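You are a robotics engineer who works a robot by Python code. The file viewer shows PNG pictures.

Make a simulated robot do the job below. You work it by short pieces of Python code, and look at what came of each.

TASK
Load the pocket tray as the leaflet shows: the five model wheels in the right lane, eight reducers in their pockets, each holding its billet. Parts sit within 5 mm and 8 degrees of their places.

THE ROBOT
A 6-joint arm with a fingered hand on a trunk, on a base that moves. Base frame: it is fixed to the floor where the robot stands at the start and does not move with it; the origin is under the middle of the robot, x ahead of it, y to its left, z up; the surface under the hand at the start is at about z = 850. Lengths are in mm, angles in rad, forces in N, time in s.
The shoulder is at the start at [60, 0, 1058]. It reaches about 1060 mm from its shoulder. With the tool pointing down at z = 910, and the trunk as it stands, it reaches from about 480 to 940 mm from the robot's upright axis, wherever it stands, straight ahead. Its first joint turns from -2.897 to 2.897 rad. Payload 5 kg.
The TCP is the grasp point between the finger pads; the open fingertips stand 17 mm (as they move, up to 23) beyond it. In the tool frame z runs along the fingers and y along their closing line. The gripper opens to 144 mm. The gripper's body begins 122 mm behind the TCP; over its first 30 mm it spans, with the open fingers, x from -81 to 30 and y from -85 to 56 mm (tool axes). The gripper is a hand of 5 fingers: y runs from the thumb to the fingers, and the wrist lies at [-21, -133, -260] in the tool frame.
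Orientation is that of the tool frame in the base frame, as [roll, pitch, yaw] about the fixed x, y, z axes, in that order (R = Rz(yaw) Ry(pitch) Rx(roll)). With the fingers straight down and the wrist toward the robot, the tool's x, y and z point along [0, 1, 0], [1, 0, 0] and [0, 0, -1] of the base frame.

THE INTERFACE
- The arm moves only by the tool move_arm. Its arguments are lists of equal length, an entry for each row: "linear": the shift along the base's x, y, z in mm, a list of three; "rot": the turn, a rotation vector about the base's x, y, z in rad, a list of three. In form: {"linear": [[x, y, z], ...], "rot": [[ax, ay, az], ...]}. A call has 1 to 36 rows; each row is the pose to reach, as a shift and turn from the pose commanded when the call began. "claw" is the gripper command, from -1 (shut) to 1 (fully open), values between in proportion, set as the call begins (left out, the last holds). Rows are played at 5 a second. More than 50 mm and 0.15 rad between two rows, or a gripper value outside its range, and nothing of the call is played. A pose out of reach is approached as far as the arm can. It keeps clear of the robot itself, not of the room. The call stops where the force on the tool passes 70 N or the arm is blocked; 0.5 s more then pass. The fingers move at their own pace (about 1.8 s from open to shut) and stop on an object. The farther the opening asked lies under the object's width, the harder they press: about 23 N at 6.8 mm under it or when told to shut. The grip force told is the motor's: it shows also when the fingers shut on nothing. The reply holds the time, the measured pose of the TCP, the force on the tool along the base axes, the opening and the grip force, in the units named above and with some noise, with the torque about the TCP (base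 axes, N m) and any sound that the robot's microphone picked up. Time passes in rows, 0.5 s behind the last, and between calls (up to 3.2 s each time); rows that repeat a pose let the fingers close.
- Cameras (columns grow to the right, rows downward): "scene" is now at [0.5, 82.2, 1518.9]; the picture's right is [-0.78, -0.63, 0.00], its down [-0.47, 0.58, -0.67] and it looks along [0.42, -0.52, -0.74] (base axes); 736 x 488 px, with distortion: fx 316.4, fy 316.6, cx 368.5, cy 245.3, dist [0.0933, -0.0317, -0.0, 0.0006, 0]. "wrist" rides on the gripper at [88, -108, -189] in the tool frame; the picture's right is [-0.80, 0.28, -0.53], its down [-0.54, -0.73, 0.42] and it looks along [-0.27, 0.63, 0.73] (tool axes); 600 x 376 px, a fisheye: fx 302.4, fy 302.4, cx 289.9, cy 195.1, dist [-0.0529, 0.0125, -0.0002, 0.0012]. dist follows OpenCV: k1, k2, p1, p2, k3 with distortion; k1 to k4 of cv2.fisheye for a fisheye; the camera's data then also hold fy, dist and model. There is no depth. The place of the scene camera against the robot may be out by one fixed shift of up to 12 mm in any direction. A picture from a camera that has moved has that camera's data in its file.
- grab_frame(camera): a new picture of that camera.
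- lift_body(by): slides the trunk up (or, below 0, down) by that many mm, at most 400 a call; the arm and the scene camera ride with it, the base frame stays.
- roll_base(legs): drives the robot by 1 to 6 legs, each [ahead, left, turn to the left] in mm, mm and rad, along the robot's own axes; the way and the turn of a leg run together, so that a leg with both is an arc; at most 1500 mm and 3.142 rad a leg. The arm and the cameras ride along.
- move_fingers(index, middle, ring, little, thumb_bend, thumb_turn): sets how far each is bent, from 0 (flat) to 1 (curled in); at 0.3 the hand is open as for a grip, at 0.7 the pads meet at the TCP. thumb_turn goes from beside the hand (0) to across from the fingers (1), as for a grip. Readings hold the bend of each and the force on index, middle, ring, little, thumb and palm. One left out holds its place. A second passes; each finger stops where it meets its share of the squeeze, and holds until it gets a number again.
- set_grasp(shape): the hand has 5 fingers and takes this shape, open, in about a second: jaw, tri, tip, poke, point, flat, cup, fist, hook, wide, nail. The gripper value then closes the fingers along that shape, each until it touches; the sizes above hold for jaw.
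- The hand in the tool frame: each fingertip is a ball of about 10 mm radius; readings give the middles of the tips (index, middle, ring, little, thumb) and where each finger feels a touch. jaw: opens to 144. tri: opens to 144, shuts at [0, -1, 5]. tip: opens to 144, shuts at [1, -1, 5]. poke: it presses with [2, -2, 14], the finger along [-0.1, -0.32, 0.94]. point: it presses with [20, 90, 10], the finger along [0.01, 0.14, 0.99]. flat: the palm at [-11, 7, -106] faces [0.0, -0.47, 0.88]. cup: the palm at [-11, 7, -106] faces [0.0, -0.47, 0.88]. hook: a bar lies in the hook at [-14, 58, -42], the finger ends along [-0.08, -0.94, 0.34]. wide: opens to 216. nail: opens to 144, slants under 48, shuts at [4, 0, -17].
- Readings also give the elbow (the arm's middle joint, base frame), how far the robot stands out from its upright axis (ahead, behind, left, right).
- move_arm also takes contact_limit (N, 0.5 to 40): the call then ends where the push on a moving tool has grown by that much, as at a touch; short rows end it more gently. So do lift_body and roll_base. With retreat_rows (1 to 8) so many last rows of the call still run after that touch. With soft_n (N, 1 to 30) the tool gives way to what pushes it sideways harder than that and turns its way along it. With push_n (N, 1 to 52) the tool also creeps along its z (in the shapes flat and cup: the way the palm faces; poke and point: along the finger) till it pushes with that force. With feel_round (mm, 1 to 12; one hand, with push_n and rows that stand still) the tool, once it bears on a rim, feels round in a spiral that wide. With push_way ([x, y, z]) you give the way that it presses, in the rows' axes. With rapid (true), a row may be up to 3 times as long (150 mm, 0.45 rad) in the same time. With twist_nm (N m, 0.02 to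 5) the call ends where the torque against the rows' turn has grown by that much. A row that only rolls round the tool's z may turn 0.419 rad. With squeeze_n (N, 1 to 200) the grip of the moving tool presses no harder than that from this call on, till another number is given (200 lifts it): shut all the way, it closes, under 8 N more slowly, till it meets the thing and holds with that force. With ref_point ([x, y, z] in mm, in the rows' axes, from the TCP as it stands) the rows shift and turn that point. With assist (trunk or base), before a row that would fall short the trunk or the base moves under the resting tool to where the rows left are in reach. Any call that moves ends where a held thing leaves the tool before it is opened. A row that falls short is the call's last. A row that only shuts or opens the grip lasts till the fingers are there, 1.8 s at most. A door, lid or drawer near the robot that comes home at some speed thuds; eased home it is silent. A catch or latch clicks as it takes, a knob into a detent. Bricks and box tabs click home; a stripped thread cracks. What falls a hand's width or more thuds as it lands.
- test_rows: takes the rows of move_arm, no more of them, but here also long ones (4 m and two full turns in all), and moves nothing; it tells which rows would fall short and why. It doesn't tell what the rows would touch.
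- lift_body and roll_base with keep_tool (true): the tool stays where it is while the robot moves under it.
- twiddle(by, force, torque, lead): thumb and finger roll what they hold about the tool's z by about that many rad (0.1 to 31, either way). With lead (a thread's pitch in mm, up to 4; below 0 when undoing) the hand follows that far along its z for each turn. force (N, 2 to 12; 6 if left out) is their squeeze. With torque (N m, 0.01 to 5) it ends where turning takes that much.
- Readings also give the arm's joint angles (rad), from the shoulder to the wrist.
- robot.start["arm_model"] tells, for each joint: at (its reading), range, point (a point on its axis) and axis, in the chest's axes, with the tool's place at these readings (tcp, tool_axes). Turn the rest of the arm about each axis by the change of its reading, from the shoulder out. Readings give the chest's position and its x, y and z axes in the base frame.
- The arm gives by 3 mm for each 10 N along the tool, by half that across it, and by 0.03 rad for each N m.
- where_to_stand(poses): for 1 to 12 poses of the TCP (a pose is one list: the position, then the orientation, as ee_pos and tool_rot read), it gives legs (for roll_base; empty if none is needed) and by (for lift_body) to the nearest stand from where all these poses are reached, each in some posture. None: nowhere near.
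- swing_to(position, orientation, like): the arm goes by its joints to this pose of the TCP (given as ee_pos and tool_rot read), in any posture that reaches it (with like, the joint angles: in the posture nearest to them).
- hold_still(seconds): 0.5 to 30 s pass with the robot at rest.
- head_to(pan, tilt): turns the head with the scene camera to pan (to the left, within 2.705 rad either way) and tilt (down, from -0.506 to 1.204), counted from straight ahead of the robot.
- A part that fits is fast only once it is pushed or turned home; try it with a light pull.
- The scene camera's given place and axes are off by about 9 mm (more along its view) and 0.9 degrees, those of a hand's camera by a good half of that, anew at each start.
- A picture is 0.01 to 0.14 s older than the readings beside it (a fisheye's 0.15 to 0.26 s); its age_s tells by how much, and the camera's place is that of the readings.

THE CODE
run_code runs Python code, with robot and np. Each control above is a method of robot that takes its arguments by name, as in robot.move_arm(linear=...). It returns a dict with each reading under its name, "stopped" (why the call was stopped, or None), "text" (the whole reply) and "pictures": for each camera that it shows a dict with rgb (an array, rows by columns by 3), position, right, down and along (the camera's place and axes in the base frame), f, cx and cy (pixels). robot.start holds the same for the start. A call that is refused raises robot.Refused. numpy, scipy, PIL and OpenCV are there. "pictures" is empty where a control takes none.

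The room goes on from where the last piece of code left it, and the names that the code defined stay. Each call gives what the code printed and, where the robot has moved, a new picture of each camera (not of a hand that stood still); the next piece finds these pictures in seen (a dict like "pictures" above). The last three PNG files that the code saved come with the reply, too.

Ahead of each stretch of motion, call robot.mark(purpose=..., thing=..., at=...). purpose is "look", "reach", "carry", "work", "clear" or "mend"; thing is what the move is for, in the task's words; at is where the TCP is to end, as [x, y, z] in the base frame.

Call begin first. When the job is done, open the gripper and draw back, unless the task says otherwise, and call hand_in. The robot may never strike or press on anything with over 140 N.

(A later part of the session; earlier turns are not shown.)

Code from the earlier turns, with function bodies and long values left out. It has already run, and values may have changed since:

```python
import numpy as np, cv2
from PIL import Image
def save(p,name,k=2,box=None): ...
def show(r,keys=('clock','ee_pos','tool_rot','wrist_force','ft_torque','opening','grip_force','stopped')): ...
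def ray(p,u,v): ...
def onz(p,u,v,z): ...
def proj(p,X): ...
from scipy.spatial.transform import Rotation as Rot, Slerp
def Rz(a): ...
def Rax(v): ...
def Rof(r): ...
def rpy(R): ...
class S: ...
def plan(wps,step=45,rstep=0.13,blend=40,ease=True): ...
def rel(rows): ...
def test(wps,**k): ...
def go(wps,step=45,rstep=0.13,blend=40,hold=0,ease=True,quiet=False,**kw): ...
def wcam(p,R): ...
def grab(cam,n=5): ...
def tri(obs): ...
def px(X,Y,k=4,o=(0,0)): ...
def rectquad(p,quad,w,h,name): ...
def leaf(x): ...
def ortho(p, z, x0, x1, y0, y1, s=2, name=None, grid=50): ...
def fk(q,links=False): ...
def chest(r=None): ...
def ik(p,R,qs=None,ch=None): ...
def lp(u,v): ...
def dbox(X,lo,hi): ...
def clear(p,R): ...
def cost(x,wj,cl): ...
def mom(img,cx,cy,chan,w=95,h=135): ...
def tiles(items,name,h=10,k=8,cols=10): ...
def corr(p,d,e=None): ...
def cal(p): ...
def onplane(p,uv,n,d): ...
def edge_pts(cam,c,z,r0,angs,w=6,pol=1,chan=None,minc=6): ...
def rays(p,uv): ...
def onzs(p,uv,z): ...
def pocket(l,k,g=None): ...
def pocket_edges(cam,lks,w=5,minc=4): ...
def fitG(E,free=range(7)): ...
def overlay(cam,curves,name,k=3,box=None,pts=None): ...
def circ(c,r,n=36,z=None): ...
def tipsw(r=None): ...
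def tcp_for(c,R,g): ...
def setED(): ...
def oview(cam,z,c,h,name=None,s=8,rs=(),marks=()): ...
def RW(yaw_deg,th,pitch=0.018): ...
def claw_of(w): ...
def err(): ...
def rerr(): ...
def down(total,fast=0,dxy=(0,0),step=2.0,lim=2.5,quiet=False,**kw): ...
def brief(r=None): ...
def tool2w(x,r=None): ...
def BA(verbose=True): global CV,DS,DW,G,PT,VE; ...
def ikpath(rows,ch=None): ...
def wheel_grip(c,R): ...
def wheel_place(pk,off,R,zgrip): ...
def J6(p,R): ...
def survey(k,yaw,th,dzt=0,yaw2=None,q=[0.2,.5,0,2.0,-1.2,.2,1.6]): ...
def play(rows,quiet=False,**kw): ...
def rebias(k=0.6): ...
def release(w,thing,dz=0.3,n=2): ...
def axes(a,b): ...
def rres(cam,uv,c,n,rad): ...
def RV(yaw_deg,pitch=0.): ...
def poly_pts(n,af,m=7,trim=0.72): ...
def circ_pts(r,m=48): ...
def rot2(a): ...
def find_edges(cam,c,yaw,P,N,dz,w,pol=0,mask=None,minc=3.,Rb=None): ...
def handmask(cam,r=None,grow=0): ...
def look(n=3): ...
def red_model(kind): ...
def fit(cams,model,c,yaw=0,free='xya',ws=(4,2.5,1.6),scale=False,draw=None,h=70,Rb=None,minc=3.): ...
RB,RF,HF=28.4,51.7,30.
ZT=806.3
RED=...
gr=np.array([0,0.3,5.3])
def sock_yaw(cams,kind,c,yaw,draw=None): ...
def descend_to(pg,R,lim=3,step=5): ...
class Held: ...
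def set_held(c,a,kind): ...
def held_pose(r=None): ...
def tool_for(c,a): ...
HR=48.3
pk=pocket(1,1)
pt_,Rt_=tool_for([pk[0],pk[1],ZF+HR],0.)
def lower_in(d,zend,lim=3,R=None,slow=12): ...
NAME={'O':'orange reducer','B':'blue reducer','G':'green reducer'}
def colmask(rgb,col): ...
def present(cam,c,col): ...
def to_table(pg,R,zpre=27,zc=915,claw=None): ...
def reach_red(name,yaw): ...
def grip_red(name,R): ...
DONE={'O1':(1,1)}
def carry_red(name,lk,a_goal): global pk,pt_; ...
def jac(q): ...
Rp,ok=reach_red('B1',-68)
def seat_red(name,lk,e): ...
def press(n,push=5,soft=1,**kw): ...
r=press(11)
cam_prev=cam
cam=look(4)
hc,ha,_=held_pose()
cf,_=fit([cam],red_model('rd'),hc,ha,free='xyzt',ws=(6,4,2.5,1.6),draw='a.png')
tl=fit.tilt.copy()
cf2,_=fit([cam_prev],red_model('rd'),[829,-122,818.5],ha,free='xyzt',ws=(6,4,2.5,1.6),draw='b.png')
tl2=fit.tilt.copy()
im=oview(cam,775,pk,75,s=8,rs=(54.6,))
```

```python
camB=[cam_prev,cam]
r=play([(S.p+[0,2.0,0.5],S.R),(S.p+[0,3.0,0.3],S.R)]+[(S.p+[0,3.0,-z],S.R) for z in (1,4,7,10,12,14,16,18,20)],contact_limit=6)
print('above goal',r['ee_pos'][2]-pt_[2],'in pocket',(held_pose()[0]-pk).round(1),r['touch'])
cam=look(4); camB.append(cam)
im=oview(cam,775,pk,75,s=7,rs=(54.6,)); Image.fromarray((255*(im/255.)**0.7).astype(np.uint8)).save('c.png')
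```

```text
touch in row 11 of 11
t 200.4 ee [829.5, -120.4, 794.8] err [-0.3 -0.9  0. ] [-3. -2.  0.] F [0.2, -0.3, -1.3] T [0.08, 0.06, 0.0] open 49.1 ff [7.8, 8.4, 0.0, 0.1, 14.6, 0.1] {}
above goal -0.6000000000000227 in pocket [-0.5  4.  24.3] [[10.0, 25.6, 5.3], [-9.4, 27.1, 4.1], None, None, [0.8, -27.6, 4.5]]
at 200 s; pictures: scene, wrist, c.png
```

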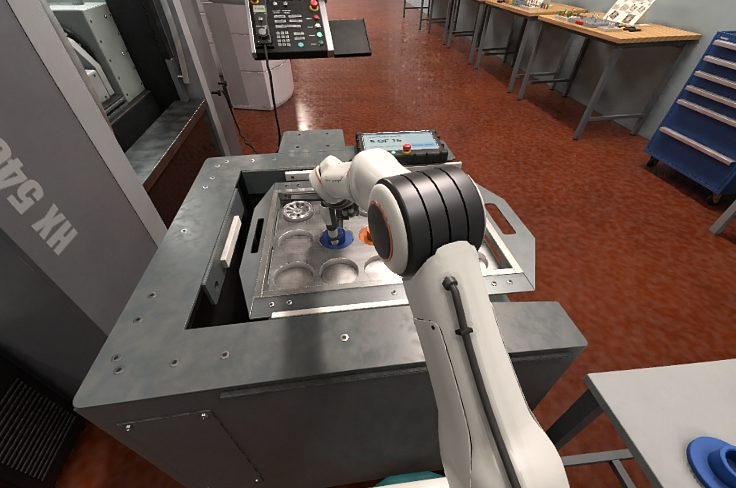

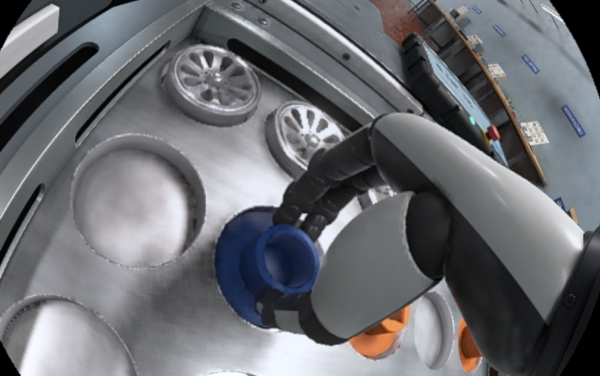

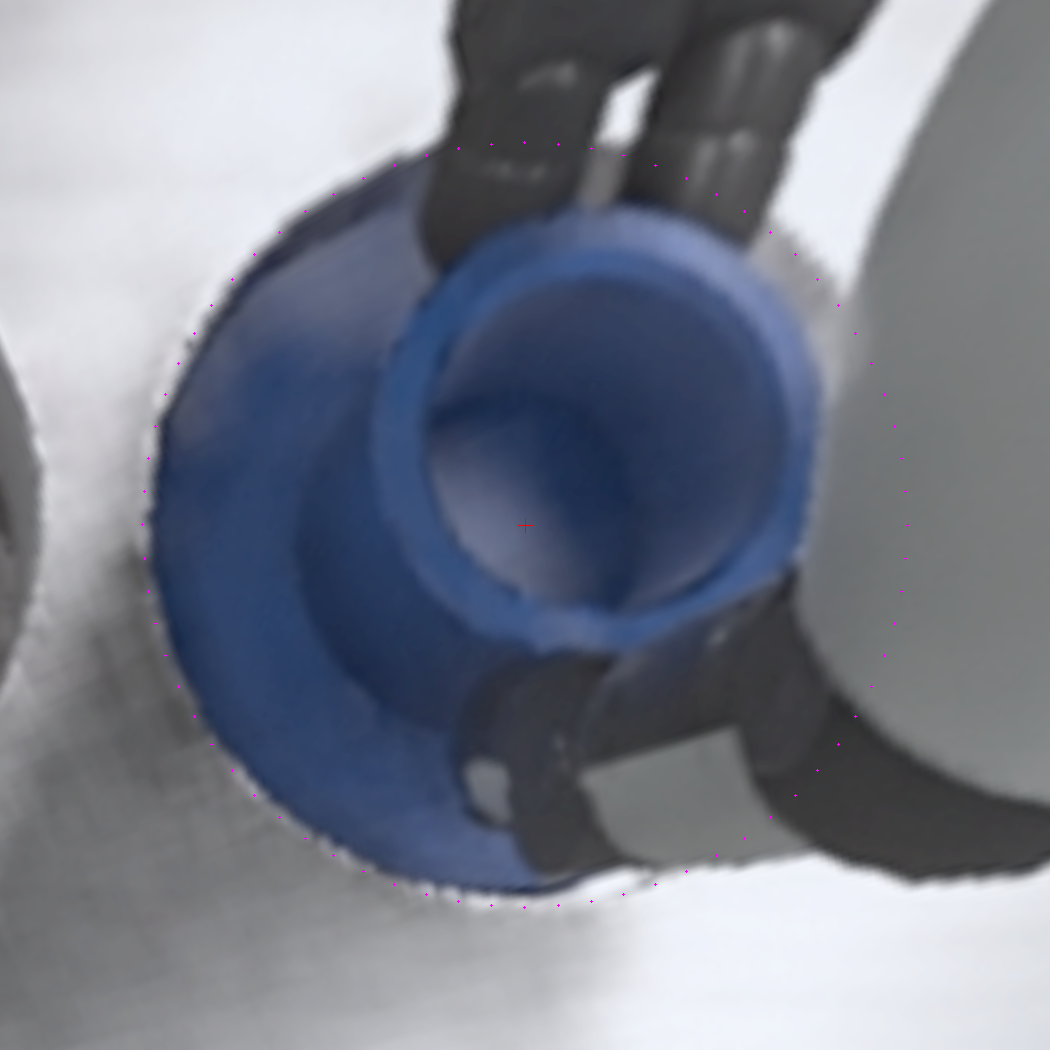

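```python
r=play([(S.p+[0,-0.8,0.5],S.R)]*2,claw=claw_of(74)); DONE['B1']=(1,4)
robot.mark(purpose="clear",thing="blue reducer",at=(S.p+[0,0,45]).round().tolist())
Rp,ok=reach_red('O3',-80); print(ok,S.last['joint angles'])
P31=cal(grab('scene',4))
overlay(P31,[circ(np.r_[pocket(*v)[:2],799.5],RB,24) for v in DONE.values()],'b.png',k=7,box=(290,190,490,280))
```

```text
t 202.3 ee [829.3, -120.4, 794.5] err [-0.5 -0.1 -0.8] [-3. -4.  0.] F [0.1, -0.5, 0.5] T [0.0, 0.02, 0.03] open 75.4 ff [0.1, 0.1, 0.0, 0.1, 0.0, 0.0] {}
ik err 0.0 max step [0.08 0.13 0.   0.18 0.07 0.07 0.11] min [-0.25  0.07  0.    0.68 -0.57  0.55 -0.18] max [ 1.34  1.03  0.    1.96 -0.24  0.94  0.46]
t 209.7 ee [281.2, -1124.9, 827.8] err [-1.3 -1.  -1.8] [-4. -6.  1.] F [0.0, 0.6, 0.0] T [-0.02, 0.02, -0.02] open 75.5 ff [0.1, 0.0, 0.1, 0.0, 0.0, 0.0] {}
fit [  281.5 -1124.6   806.3] yaw -19.2 n 96 mad 0.38  
fit [  281.5 -1124.6   806.3] yaw -19.2 n 34 mad 0.03 ('grow', array([-0.82, -0.31, -1.03, -1.2 ])) 
moved [-1.1 -0.4  0. ] present [1.0, 0.0]
True [1.346, 1.009, 0.0, 0.744, -0.262, 0.86, -0.161]
at 210 s; pictures: scene, wrist, a.png, b.png
```

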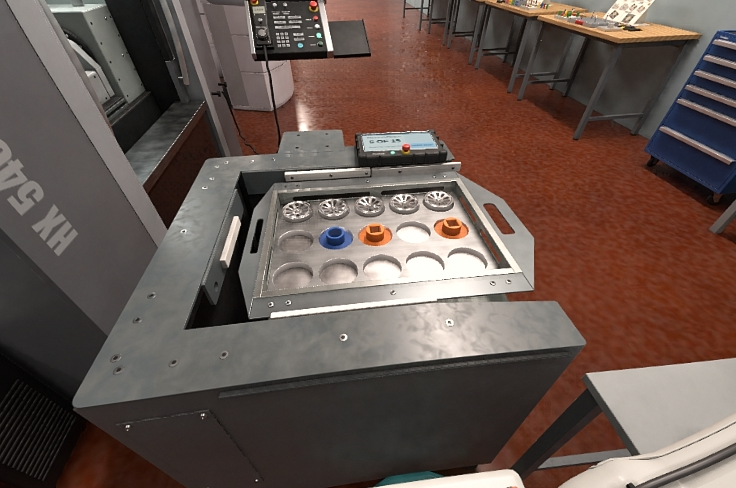

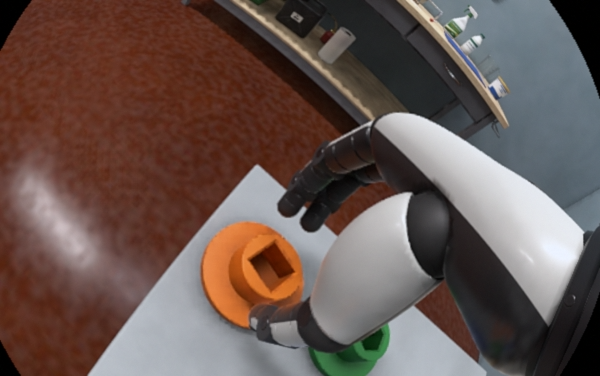

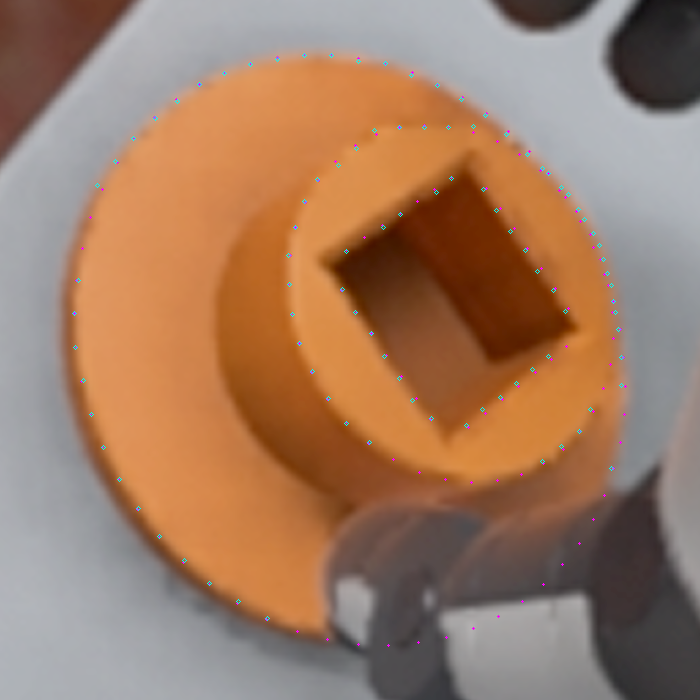

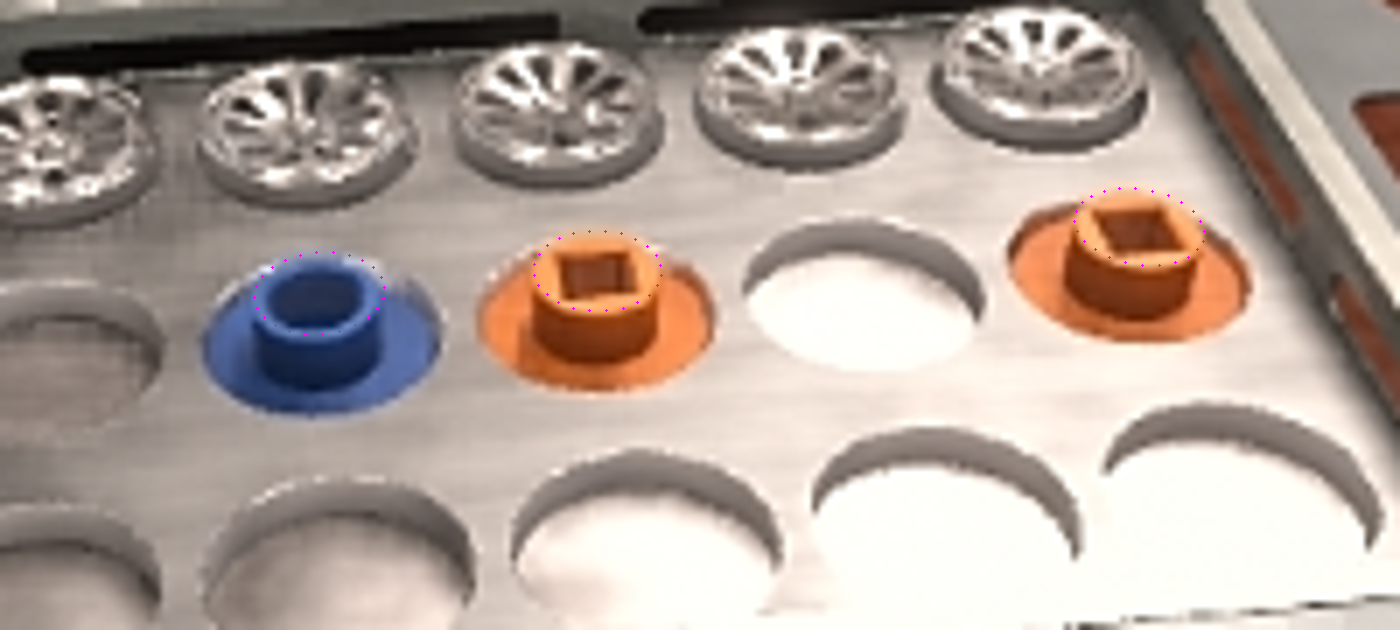

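```python
import inspect
def grip_red(name,R,sq=22):
    kind,c,a=RED[name]; pg=tcp_for([c[0],c[1],ZT-11],R,gr)
    r=descend_to(pg,R); assert not r['stopped']
    r=play([(S.p,S.R)]*4,claw=claw_of(40),squeeze_n=sq); print(r['touch']); assert 45<r['opening']<56
    cam=look(2); cc,aa=fit([cam],red_model(kind),c,a,free='xy',draw='b.png')
    if kind!='rd': aa=sock_yaw([cam],kind,cc,a)
    set_held(cc,aa,kind); print('in hand',Held.rel.round(1))
robot.mark(purpose="reach",thing=NAME['O'],at=[282,-1124,801])
grip_red('O3',Rp)
e=carry_red('O3',(0,4),90); print(e)
```

```text
t 211.4 ee [280.4, -1123.6, 799.5] err [-1.   0.7 -1.1] [-5. -6.  1.] F [-0.2, -0.3, 0.3] T [-0.01, -0.04, -0.01] open 75.5 ff [0.0, 0.1, 0.0, 0.0, 0.0, 0.0] {}
t 213.3 ee [280.2, -1123.7, 799.0] err [-1.2  0.6 -1.6] [-5. -6.  1.] F [-0.4, -0.6, 0.0] T [-0.03, -0.03, 0.0] open 46.4 ff [8.1, 8.9, 0.0, 0.1, 17.9, 0.0] {'mean force': [-0.05, -0.2, 0.06]}
[[9.9, 25.5, 5.8], [-10.2, 25.7, 5.6], None, None, [2.1, -29.3, 3.9]]
fit [  278.8 -1123.1   806.3] yaw -19.2 n 58 mad 0.21  
fit [  278.8 -1123.1   806.3] yaw -19.9 n 31 mad 0.02 ('grow', array([ 1.04, -0.65, -0.78, -0.8 ])) 
in hand [-1.2 -0.8 -7.3]
ik err 0.0 max step [0.08 0.12 0.   0.15 0.08 0.07 0.09] min [-0.15 -0.11  0.    0.74 -0.33  0.46 -1.09] max [ 1.34  1.02  0.    2.12  0.5   0.92 -0.09]
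t 221.5 ee [685.4, -122.3, 820.3] err [ 0.2  0.1 -1.7] [ 2. -1.  2.] F [0.5, -0.3, -2.8] T [-0.04, -0.03, 0.02] open 46.7 ff [6.9, 8.3, 0.0, 0.1, 14.7, 0.0] {}
fit [ 683.8 -123.8  827.6] yaw 90.1 n 54 mad 0.46  
fit [ 683.8 -123.8  827.6] yaw 90.2 n 26 mad 0.08 ('grow', array([ 1.7 , -0.64,  0.76, -1.29])) 
by arm [0.1 0.1] by camera [-1.3  0.1] yaw [90.1 90.2]
[-0.59904656  0.08951755]
at 221 s; pictures: scene, wrist, b.png, a.png
```

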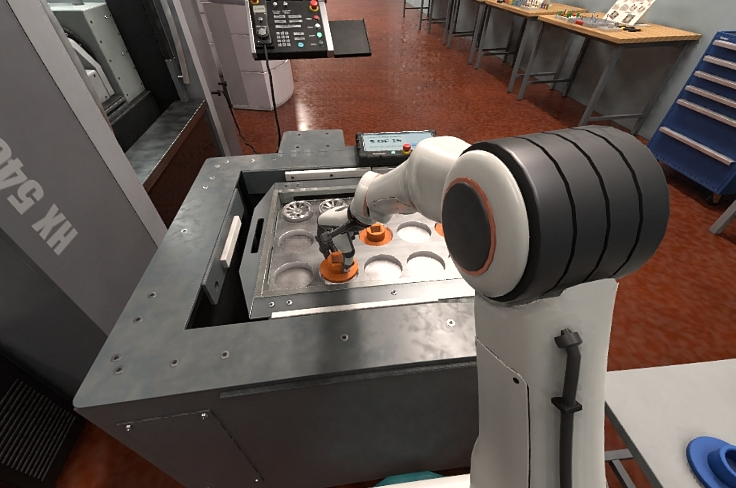

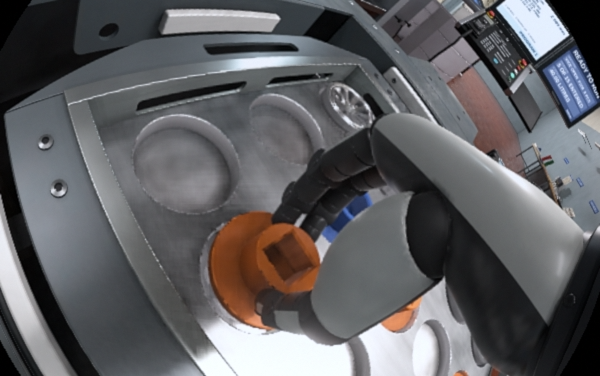

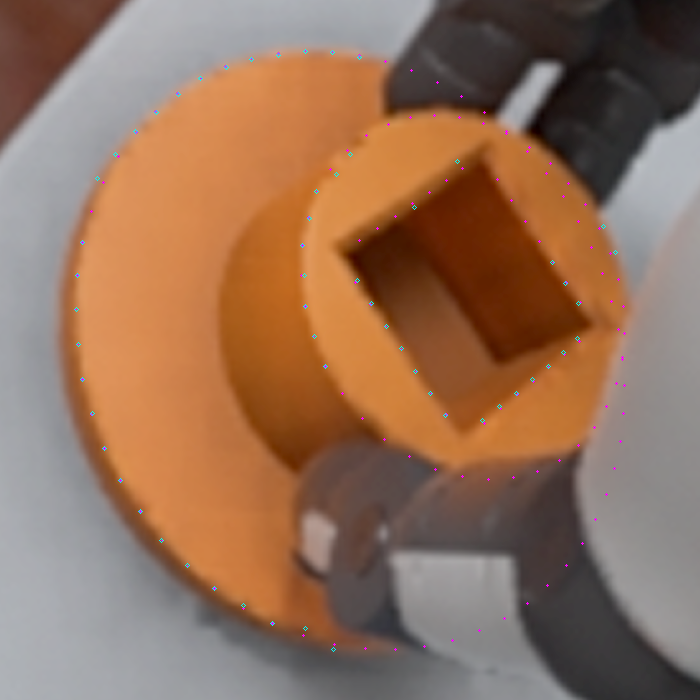

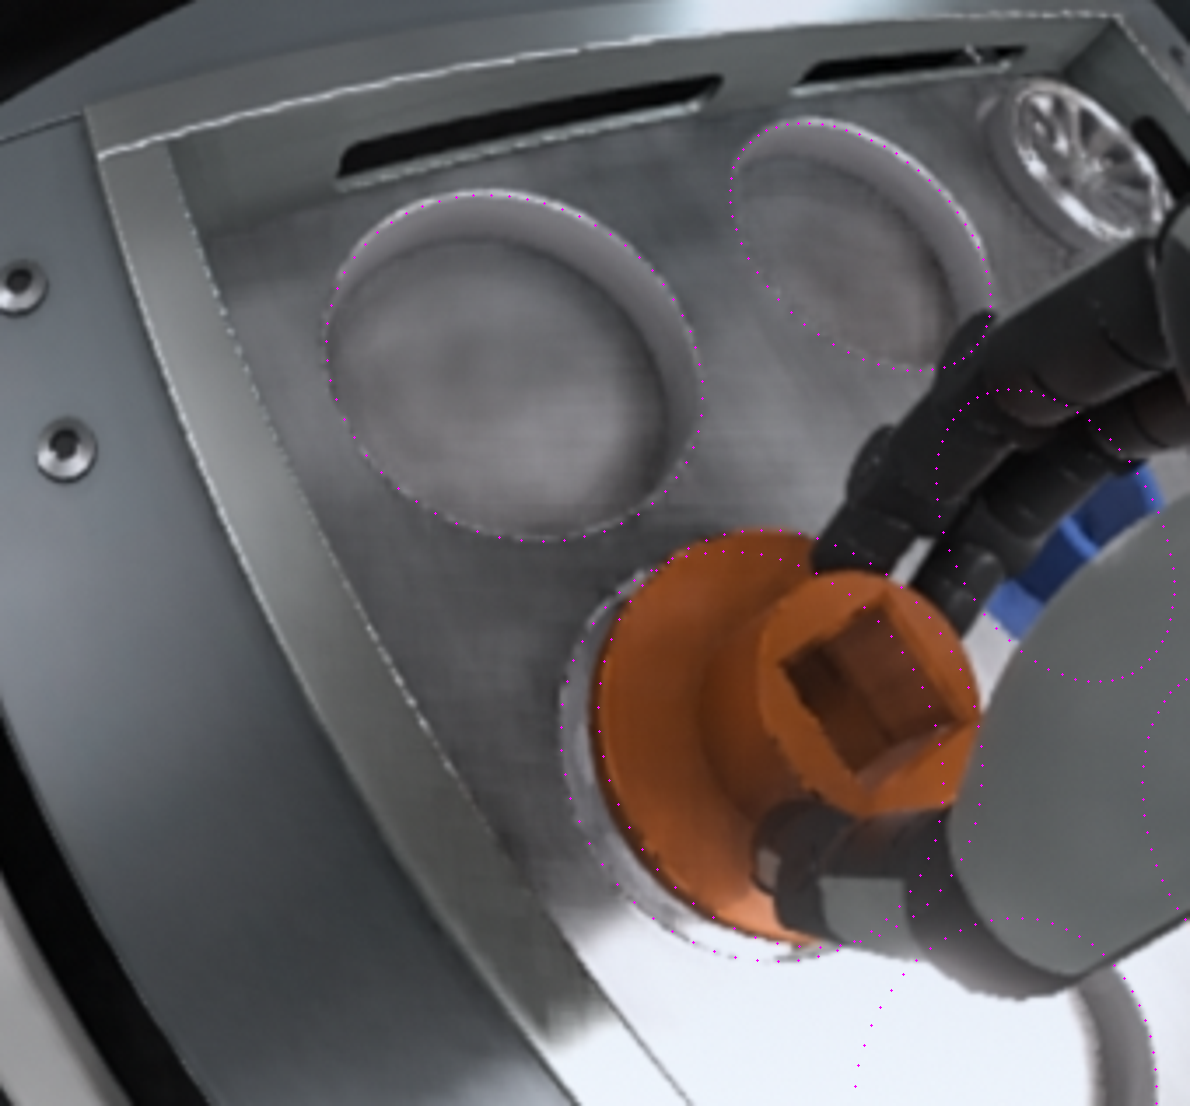

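```python
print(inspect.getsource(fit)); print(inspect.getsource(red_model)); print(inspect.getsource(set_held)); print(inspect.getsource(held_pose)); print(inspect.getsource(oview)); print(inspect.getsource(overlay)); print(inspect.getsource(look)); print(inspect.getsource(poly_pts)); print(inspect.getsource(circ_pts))
cam=look(3); hc,ha,_=held_pose()
cf,_=fit([cam],red_model('sq'),hc,ha,free='xy',draw='a.png')
cf,_=fit([cam],red_model('sq'),hc,ha,free='xyz',draw='b.png')
```

```text
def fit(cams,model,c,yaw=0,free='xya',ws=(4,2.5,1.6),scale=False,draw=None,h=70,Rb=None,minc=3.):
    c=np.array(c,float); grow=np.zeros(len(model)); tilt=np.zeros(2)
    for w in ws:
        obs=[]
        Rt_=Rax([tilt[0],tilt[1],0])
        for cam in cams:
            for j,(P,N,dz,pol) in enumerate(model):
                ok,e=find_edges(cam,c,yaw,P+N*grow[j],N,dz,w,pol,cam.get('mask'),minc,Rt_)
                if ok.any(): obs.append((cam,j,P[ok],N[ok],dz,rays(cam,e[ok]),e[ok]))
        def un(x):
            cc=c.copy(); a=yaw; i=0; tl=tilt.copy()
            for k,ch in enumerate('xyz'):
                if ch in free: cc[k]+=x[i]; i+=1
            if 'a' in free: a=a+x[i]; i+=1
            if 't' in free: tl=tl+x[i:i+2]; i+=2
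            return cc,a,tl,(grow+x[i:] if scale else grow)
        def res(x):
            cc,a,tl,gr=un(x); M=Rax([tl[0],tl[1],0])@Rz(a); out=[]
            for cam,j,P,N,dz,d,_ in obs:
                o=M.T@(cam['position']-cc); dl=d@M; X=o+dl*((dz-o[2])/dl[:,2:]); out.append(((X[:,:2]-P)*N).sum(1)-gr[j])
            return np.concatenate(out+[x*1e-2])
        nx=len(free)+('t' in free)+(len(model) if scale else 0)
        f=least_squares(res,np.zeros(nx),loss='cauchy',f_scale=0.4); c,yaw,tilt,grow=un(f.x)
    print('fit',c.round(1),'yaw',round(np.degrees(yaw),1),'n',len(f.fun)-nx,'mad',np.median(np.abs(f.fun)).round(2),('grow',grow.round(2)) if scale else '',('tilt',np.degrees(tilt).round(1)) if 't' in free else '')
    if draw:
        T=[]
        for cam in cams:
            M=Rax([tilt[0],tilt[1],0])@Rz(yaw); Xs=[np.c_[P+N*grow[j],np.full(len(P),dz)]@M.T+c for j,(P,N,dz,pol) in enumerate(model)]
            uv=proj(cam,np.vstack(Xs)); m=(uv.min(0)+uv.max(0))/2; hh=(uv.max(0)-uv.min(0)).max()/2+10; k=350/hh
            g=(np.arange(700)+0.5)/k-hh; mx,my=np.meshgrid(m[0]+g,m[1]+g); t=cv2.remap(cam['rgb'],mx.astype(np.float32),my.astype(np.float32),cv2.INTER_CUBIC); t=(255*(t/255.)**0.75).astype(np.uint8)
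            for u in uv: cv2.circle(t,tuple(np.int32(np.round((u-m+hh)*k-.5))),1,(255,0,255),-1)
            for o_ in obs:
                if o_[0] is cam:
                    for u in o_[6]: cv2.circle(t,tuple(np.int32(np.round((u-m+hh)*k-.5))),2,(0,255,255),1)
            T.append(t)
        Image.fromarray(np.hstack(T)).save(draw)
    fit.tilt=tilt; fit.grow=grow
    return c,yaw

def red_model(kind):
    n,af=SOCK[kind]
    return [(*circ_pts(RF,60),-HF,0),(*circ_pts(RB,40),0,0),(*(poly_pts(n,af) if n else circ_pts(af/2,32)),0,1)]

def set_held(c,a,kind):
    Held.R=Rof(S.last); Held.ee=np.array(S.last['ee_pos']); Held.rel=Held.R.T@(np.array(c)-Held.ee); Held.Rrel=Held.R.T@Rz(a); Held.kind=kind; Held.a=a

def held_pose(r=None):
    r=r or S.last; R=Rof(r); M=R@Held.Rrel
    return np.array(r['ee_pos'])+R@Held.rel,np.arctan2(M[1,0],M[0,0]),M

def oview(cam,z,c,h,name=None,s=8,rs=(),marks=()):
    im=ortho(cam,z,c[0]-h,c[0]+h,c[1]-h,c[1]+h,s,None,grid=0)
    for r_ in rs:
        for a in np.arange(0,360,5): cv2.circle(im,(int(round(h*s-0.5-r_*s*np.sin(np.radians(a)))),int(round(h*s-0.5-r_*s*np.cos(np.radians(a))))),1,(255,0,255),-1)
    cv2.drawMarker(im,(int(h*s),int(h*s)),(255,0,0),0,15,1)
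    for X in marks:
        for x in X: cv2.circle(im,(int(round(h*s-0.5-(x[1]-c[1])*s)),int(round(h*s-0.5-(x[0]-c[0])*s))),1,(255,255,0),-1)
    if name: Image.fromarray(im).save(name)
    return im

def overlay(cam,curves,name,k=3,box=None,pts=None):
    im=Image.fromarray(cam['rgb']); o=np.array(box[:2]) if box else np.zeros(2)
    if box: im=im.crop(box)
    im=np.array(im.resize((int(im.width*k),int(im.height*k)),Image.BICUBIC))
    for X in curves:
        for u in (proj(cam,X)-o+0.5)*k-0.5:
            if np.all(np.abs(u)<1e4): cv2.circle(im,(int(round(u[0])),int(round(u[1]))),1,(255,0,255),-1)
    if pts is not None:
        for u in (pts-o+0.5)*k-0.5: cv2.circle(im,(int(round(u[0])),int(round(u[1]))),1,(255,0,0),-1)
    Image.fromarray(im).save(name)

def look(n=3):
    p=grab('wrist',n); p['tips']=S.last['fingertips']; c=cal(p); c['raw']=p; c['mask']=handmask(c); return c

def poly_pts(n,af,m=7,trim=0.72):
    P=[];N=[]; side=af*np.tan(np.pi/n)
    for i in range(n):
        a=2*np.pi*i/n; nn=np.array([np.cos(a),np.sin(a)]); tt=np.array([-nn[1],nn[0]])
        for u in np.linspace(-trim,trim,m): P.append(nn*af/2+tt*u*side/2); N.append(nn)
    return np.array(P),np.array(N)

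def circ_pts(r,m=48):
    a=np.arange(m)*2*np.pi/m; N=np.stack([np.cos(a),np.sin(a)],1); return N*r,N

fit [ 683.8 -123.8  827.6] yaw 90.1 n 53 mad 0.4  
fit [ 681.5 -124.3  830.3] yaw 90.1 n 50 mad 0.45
at 221 s; pictures: a.png, b.png
```

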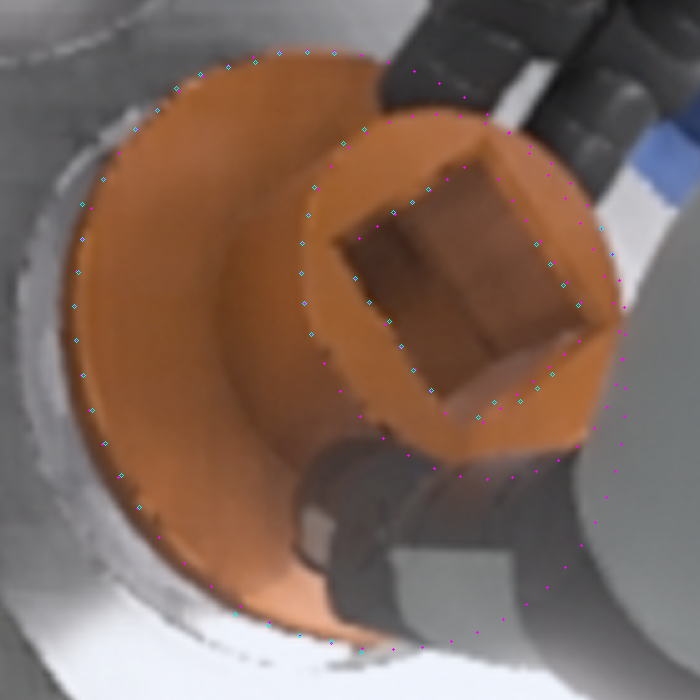

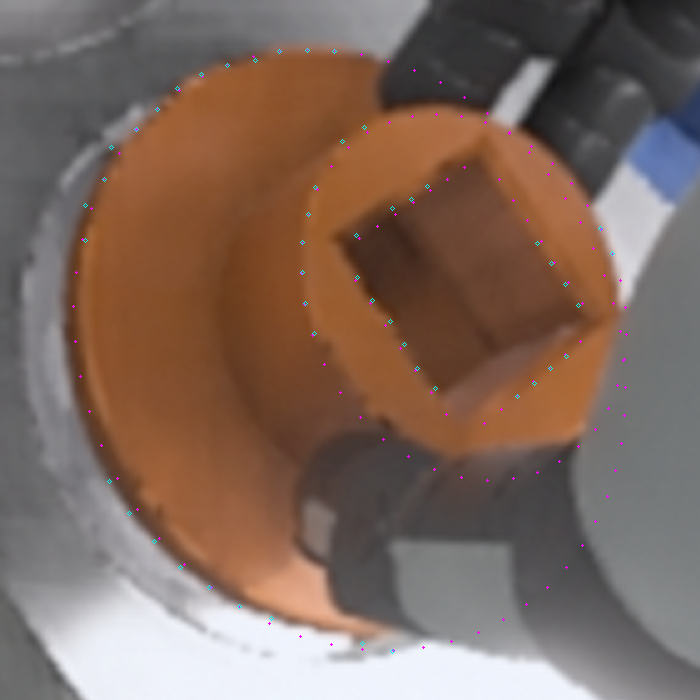

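```python
cf2,_=fit([cam],red_model('sq'),hc,ha,free='xyt',scale=False)
M=Rax([fit.tilt[0],fit.tilt[1],0]); print('bottom',(cf2+M@[0,0,-HR]-pk).round(1))
print(S.R[:,0])
ee=e-1.2*S.R[:2,0]-np.array([0.8,0])
print(ee)
seat_red('O3',(0,4),ee)
```

```text
fit [ 683.5 -123.4  827.6] yaw 90.1 n 45 mad 0.39  ('tilt', array([-0. ,  1.8]))
bottom [-3.1  0.4  4.4]
[-0.49961378  0.86623385  0.00499998]
[-0.79951003 -0.94996306]
touch in row 6 of 11
t 223.2 ee [686.2, -121.3, 812.3] err [0.2 0.2 0. ] [ 2. -1.  2.] F [-0.4, 0.6, -1.7] T [0.01, 0.0, 0.01] open 47.1 ff [6.5, 7.6, 0.0, 0.1, 15.1, 0.1] {}
above goal 19.7
in pocket [ 0.9  1.1 44.6] 90.1
Traceback (most recent call last):
  File "code89", line 6, in <module>
    seat_red('O3',(0,4),ee)
    ~~~~~~~~^^^^^^^^^^^^^^^
  File "code79", line 5, in seat_red
    assert abs(r['ee_pos'][2]-pt_[2])<2.5
           ^^^^^^^^^^^^^^^^^^^^^^^^^^^^^^
AssertionError
at 223 s; pictures: scene, wrist
```

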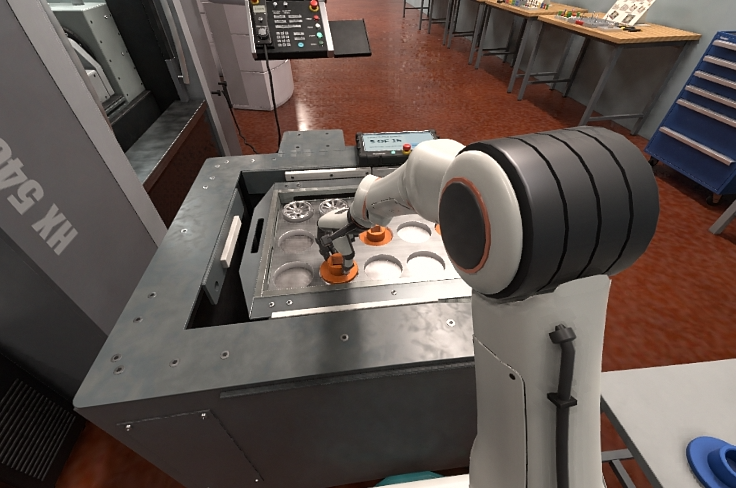

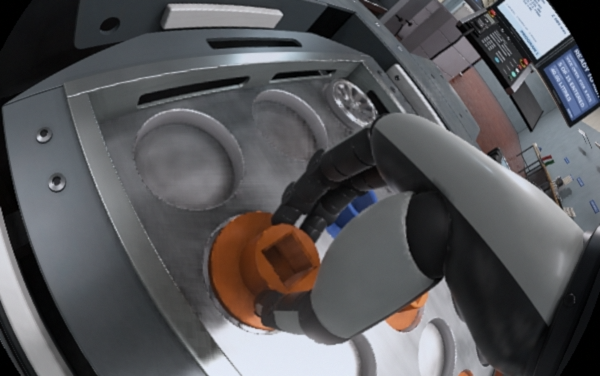

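```python
cam=look(4); hc,ha,_=held_pose()
cf2,_=fit([cam],red_model('sq'),hc,ha,free='xyt',draw='b.png')
M=Rax([fit.tilt[0],fit.tilt[1],0]); print('bottom',(cf2+M@[0,0,-HR]-pk).round(1))
oview(cam,775,pk,75,'a.png',s=7,rs=(54.6,))
r=robot.hold_still(seconds=1); print(r['wrist_force'],r['ft_torque'],r['ee_pos']); print(r['text'])
```

```text
fit [ 683.5 -123.8  819.6] yaw 90.1 n 47 mad 0.19  ('tilt', array([-1.1, -1.4]))
bottom [-0.5 -0.8 -3.6]
[1.3, 0.2, -2.8] [0.0, 0.01, -0.02] [686.3, -121.3, 812.4]
clock: 224.2
ee_pos: [686.3, -121.3, 812.4]
tool_rot: [3.134, -0.006, 2.096]
wrist_force: [1.3, 0.2, -2.8]
mean force: [0.03, 0.43, -2.03]
ft_torque: [0.0, 0.01, -0.02]
opening: 47.8
grip_force: 20.1
shape: tri
bend: [0.58, 0.58, 1.0, 1.0, 0.55, 1.0]
finger forces: [8.8, 9.5, 0.0, 0.0, 19.0, 0.1]
fingertips: [[13.3, 31.4, 5.5], [-12.2, 33.8, 4.3], [-34.5, -7.2, -93.0], [-52.0, -7.9, -99.8], [0.2, -37.3, 3.9]]
touch: [[10.0, 25.4, 5.1], [-11.4, 26.4, 5.5], -, -, [1.3, -28.7, 3.4]]
joint angles: [-0.143, 0.347, 0.0, 1.873, 0.562, 0.442, -1.059]
elbow: [227.9, -259.4, 1288.0]
trunk travel left (down, up): [-379.0, 211.0]
robot x, y, heading: [14.5, -281.1, -0.006]
stands out: [756.0, 319.0, 319.0, 319.0]
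chest position: [16.7, -280.0, 969.9]
chest axes: [[1.0, -0.0047, -0.0013], [0.0047, 1.0, -0.0007], [0.0013, 0.0007, 1.0]]
head pan, tilt: [-0.099, 0.749]
at 224 s; pictures: scene, wrist, b.png, a.png
```

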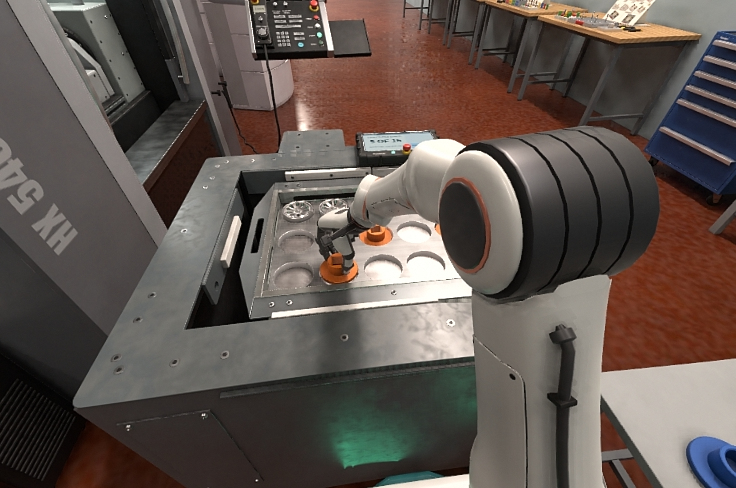

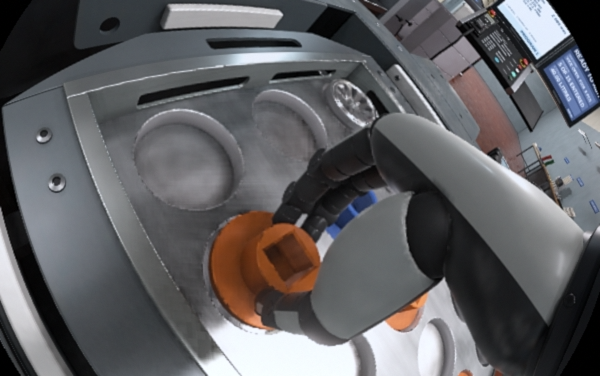

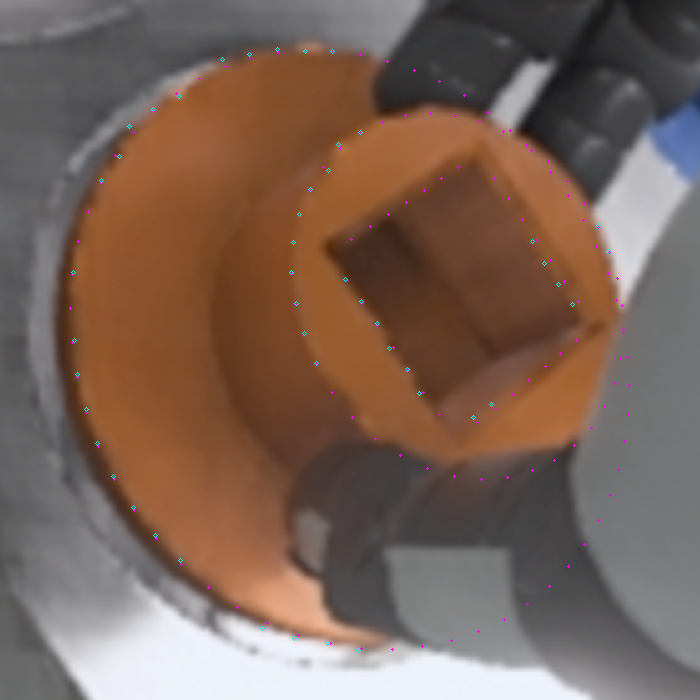

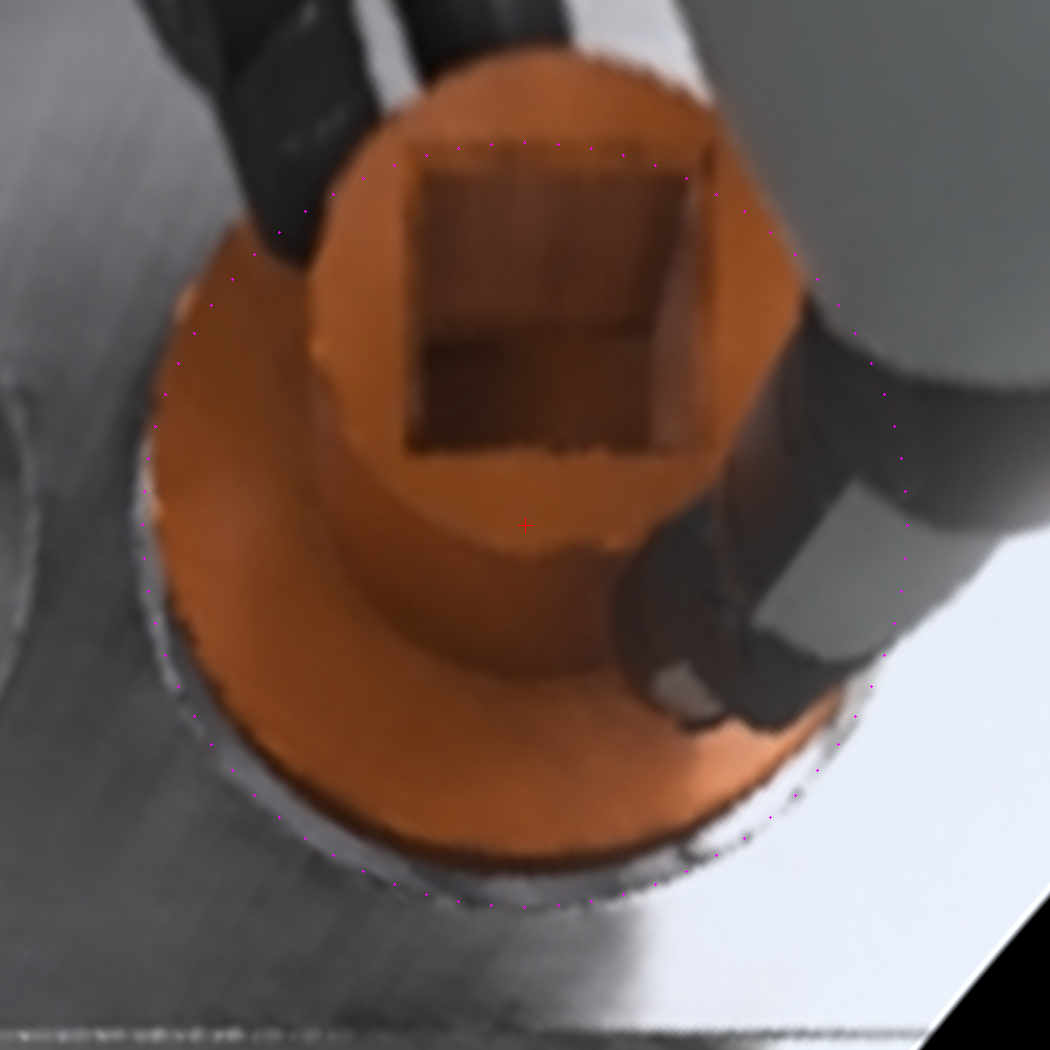

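```python
r=lower_in(np.array([-1.2,1.0]),pt_[2],lim=8,slow=6)
print('in pocket',(held_pose()[0]-pk).round(1),np.degrees(held_pose()[1]).round(1))
cam=look(3); hc,ha,_=held_pose()
cf2,_=fit([cam],red_model('sq'),hc,ha,free='xyt',draw='b.png')
oview(cam,775,pk,75,'a.png',s=7,rs=(54.6,))
```

```text
t 226.1 ee [685.1, -121.7, 792.3] err [ 0.3 -1.2  3. ] [-1. -1.  2.] F [-0.6, -1.0, 3.0] T [-0.07, 0.11, 0.0] open 47.9 ff [9.0, 10.0, 0.0, 0.0, 20.3, 0.1] {}
above goal -0.3
in pocket [-0.2  0.7 24.6] 90.1
fit [ 683.2 -121.8  799.6] yaw 90.1 n 58 mad 0.22  ('tilt', array([-0.3, -0.8]))
at 226 s; pictures: scene, wrist, b.png, a.png
```

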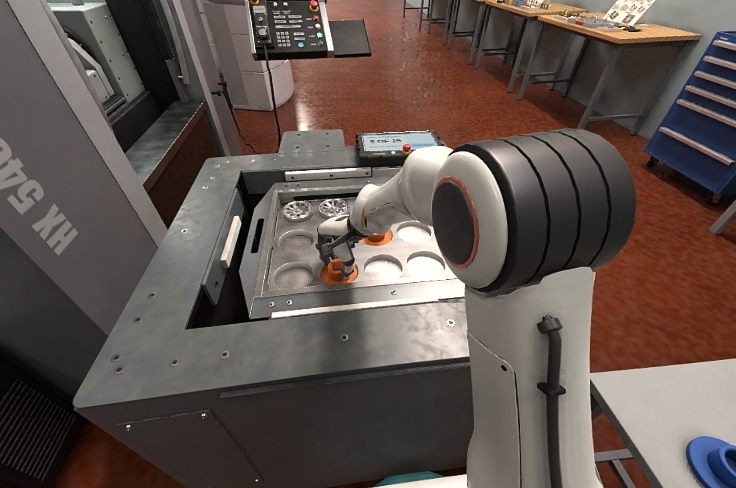

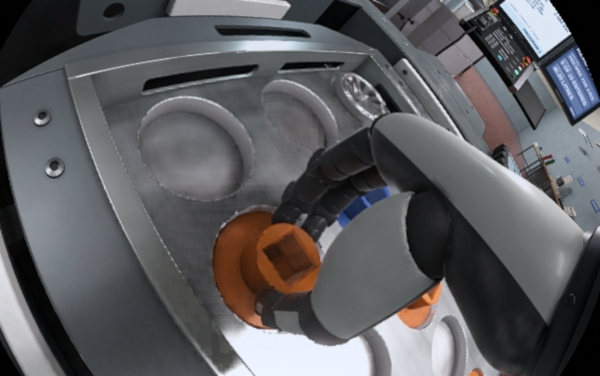

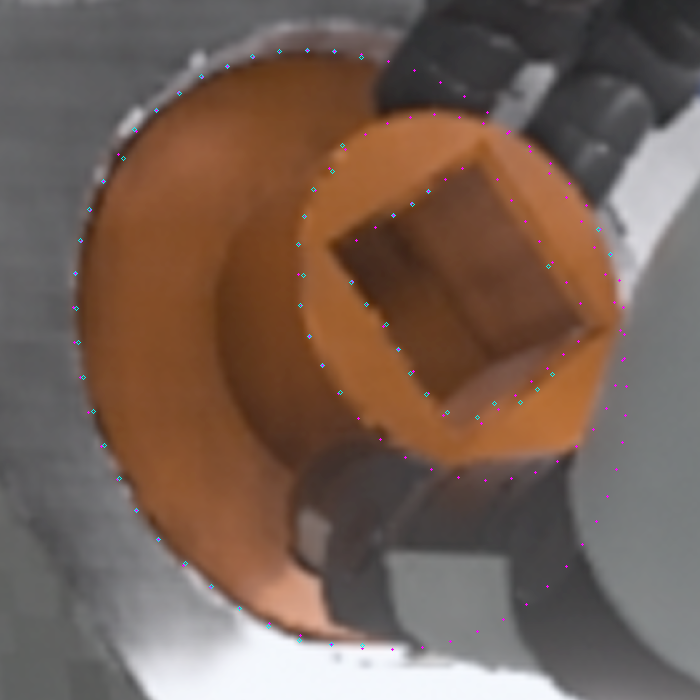

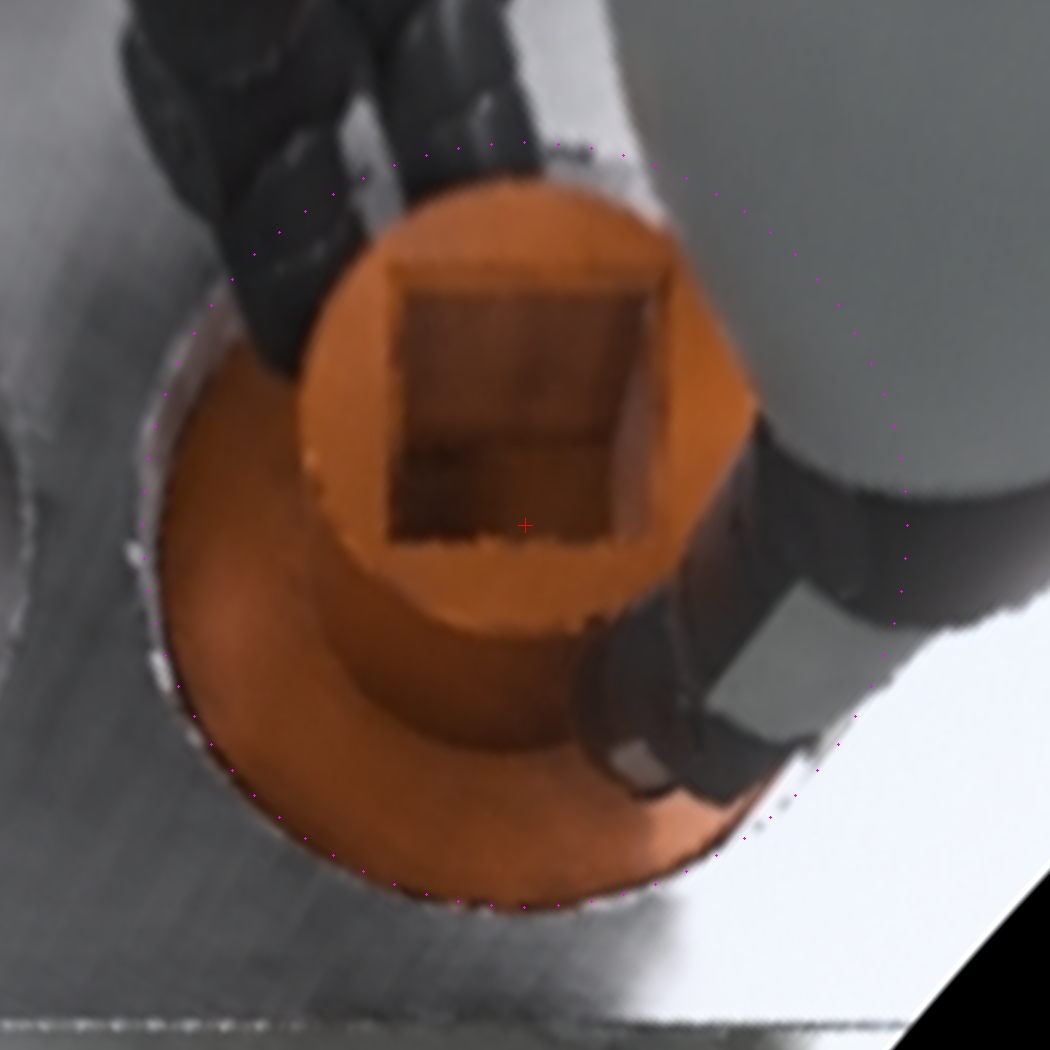

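```python
release(74,NAME['O'],dz=2.5,n=2); DONE['O3']=(0,4)
Rp,ok=reach_red('G1',-60); print(ok,np.degrees(RED['G1'][2]))
```

```text
t 226.9 ee [684.7, -120.0, 792.2] err [-0.1  0.5  0.4] [ 2. -1.  2.] F [0.1, 0.4, 0.1] T [-0.02, 0.01, -0.03] open 54.5 ff [0.1, 0.0, 0.0, 0.0, 0.1, 0.0] {}
ik err 0.0 max step [0.11 0.1  0.   0.08 0.1  0.08 0.12] min [-0.15 -0.38  0.    1.87  0.3   0.44 -1.24] max [ 1.56  0.35  0.    2.39  0.6   0.73 -0.87]
t 233.7 ee [164.8, -866.0, 830.6] err [ 0.6 -0.6  1. ] [ 2. -1.  4.] F [-0.7, -0.4, 0.5] T [0.02, 0.01, -0.02] open 75.5 ff [0.1, 0.0, 0.0, 0.0, 0.1, 0.1] {}
fit [ 163.2 -863.8  806.3] yaw 55.0 n 101 mad 0.31  
fit [ 163.2 -863.8  806.3] yaw 54.6 n 42 mad 0.1 ('grow', array([-0.29, -0.3 , -1.05, -0.68, -0.48,  1.66])) 
moved [-1.2  1.8  0. ] present [1.0, 0.0]
True 54.608675076670366
at 234 s; pictures: scene, wrist, a.png
```

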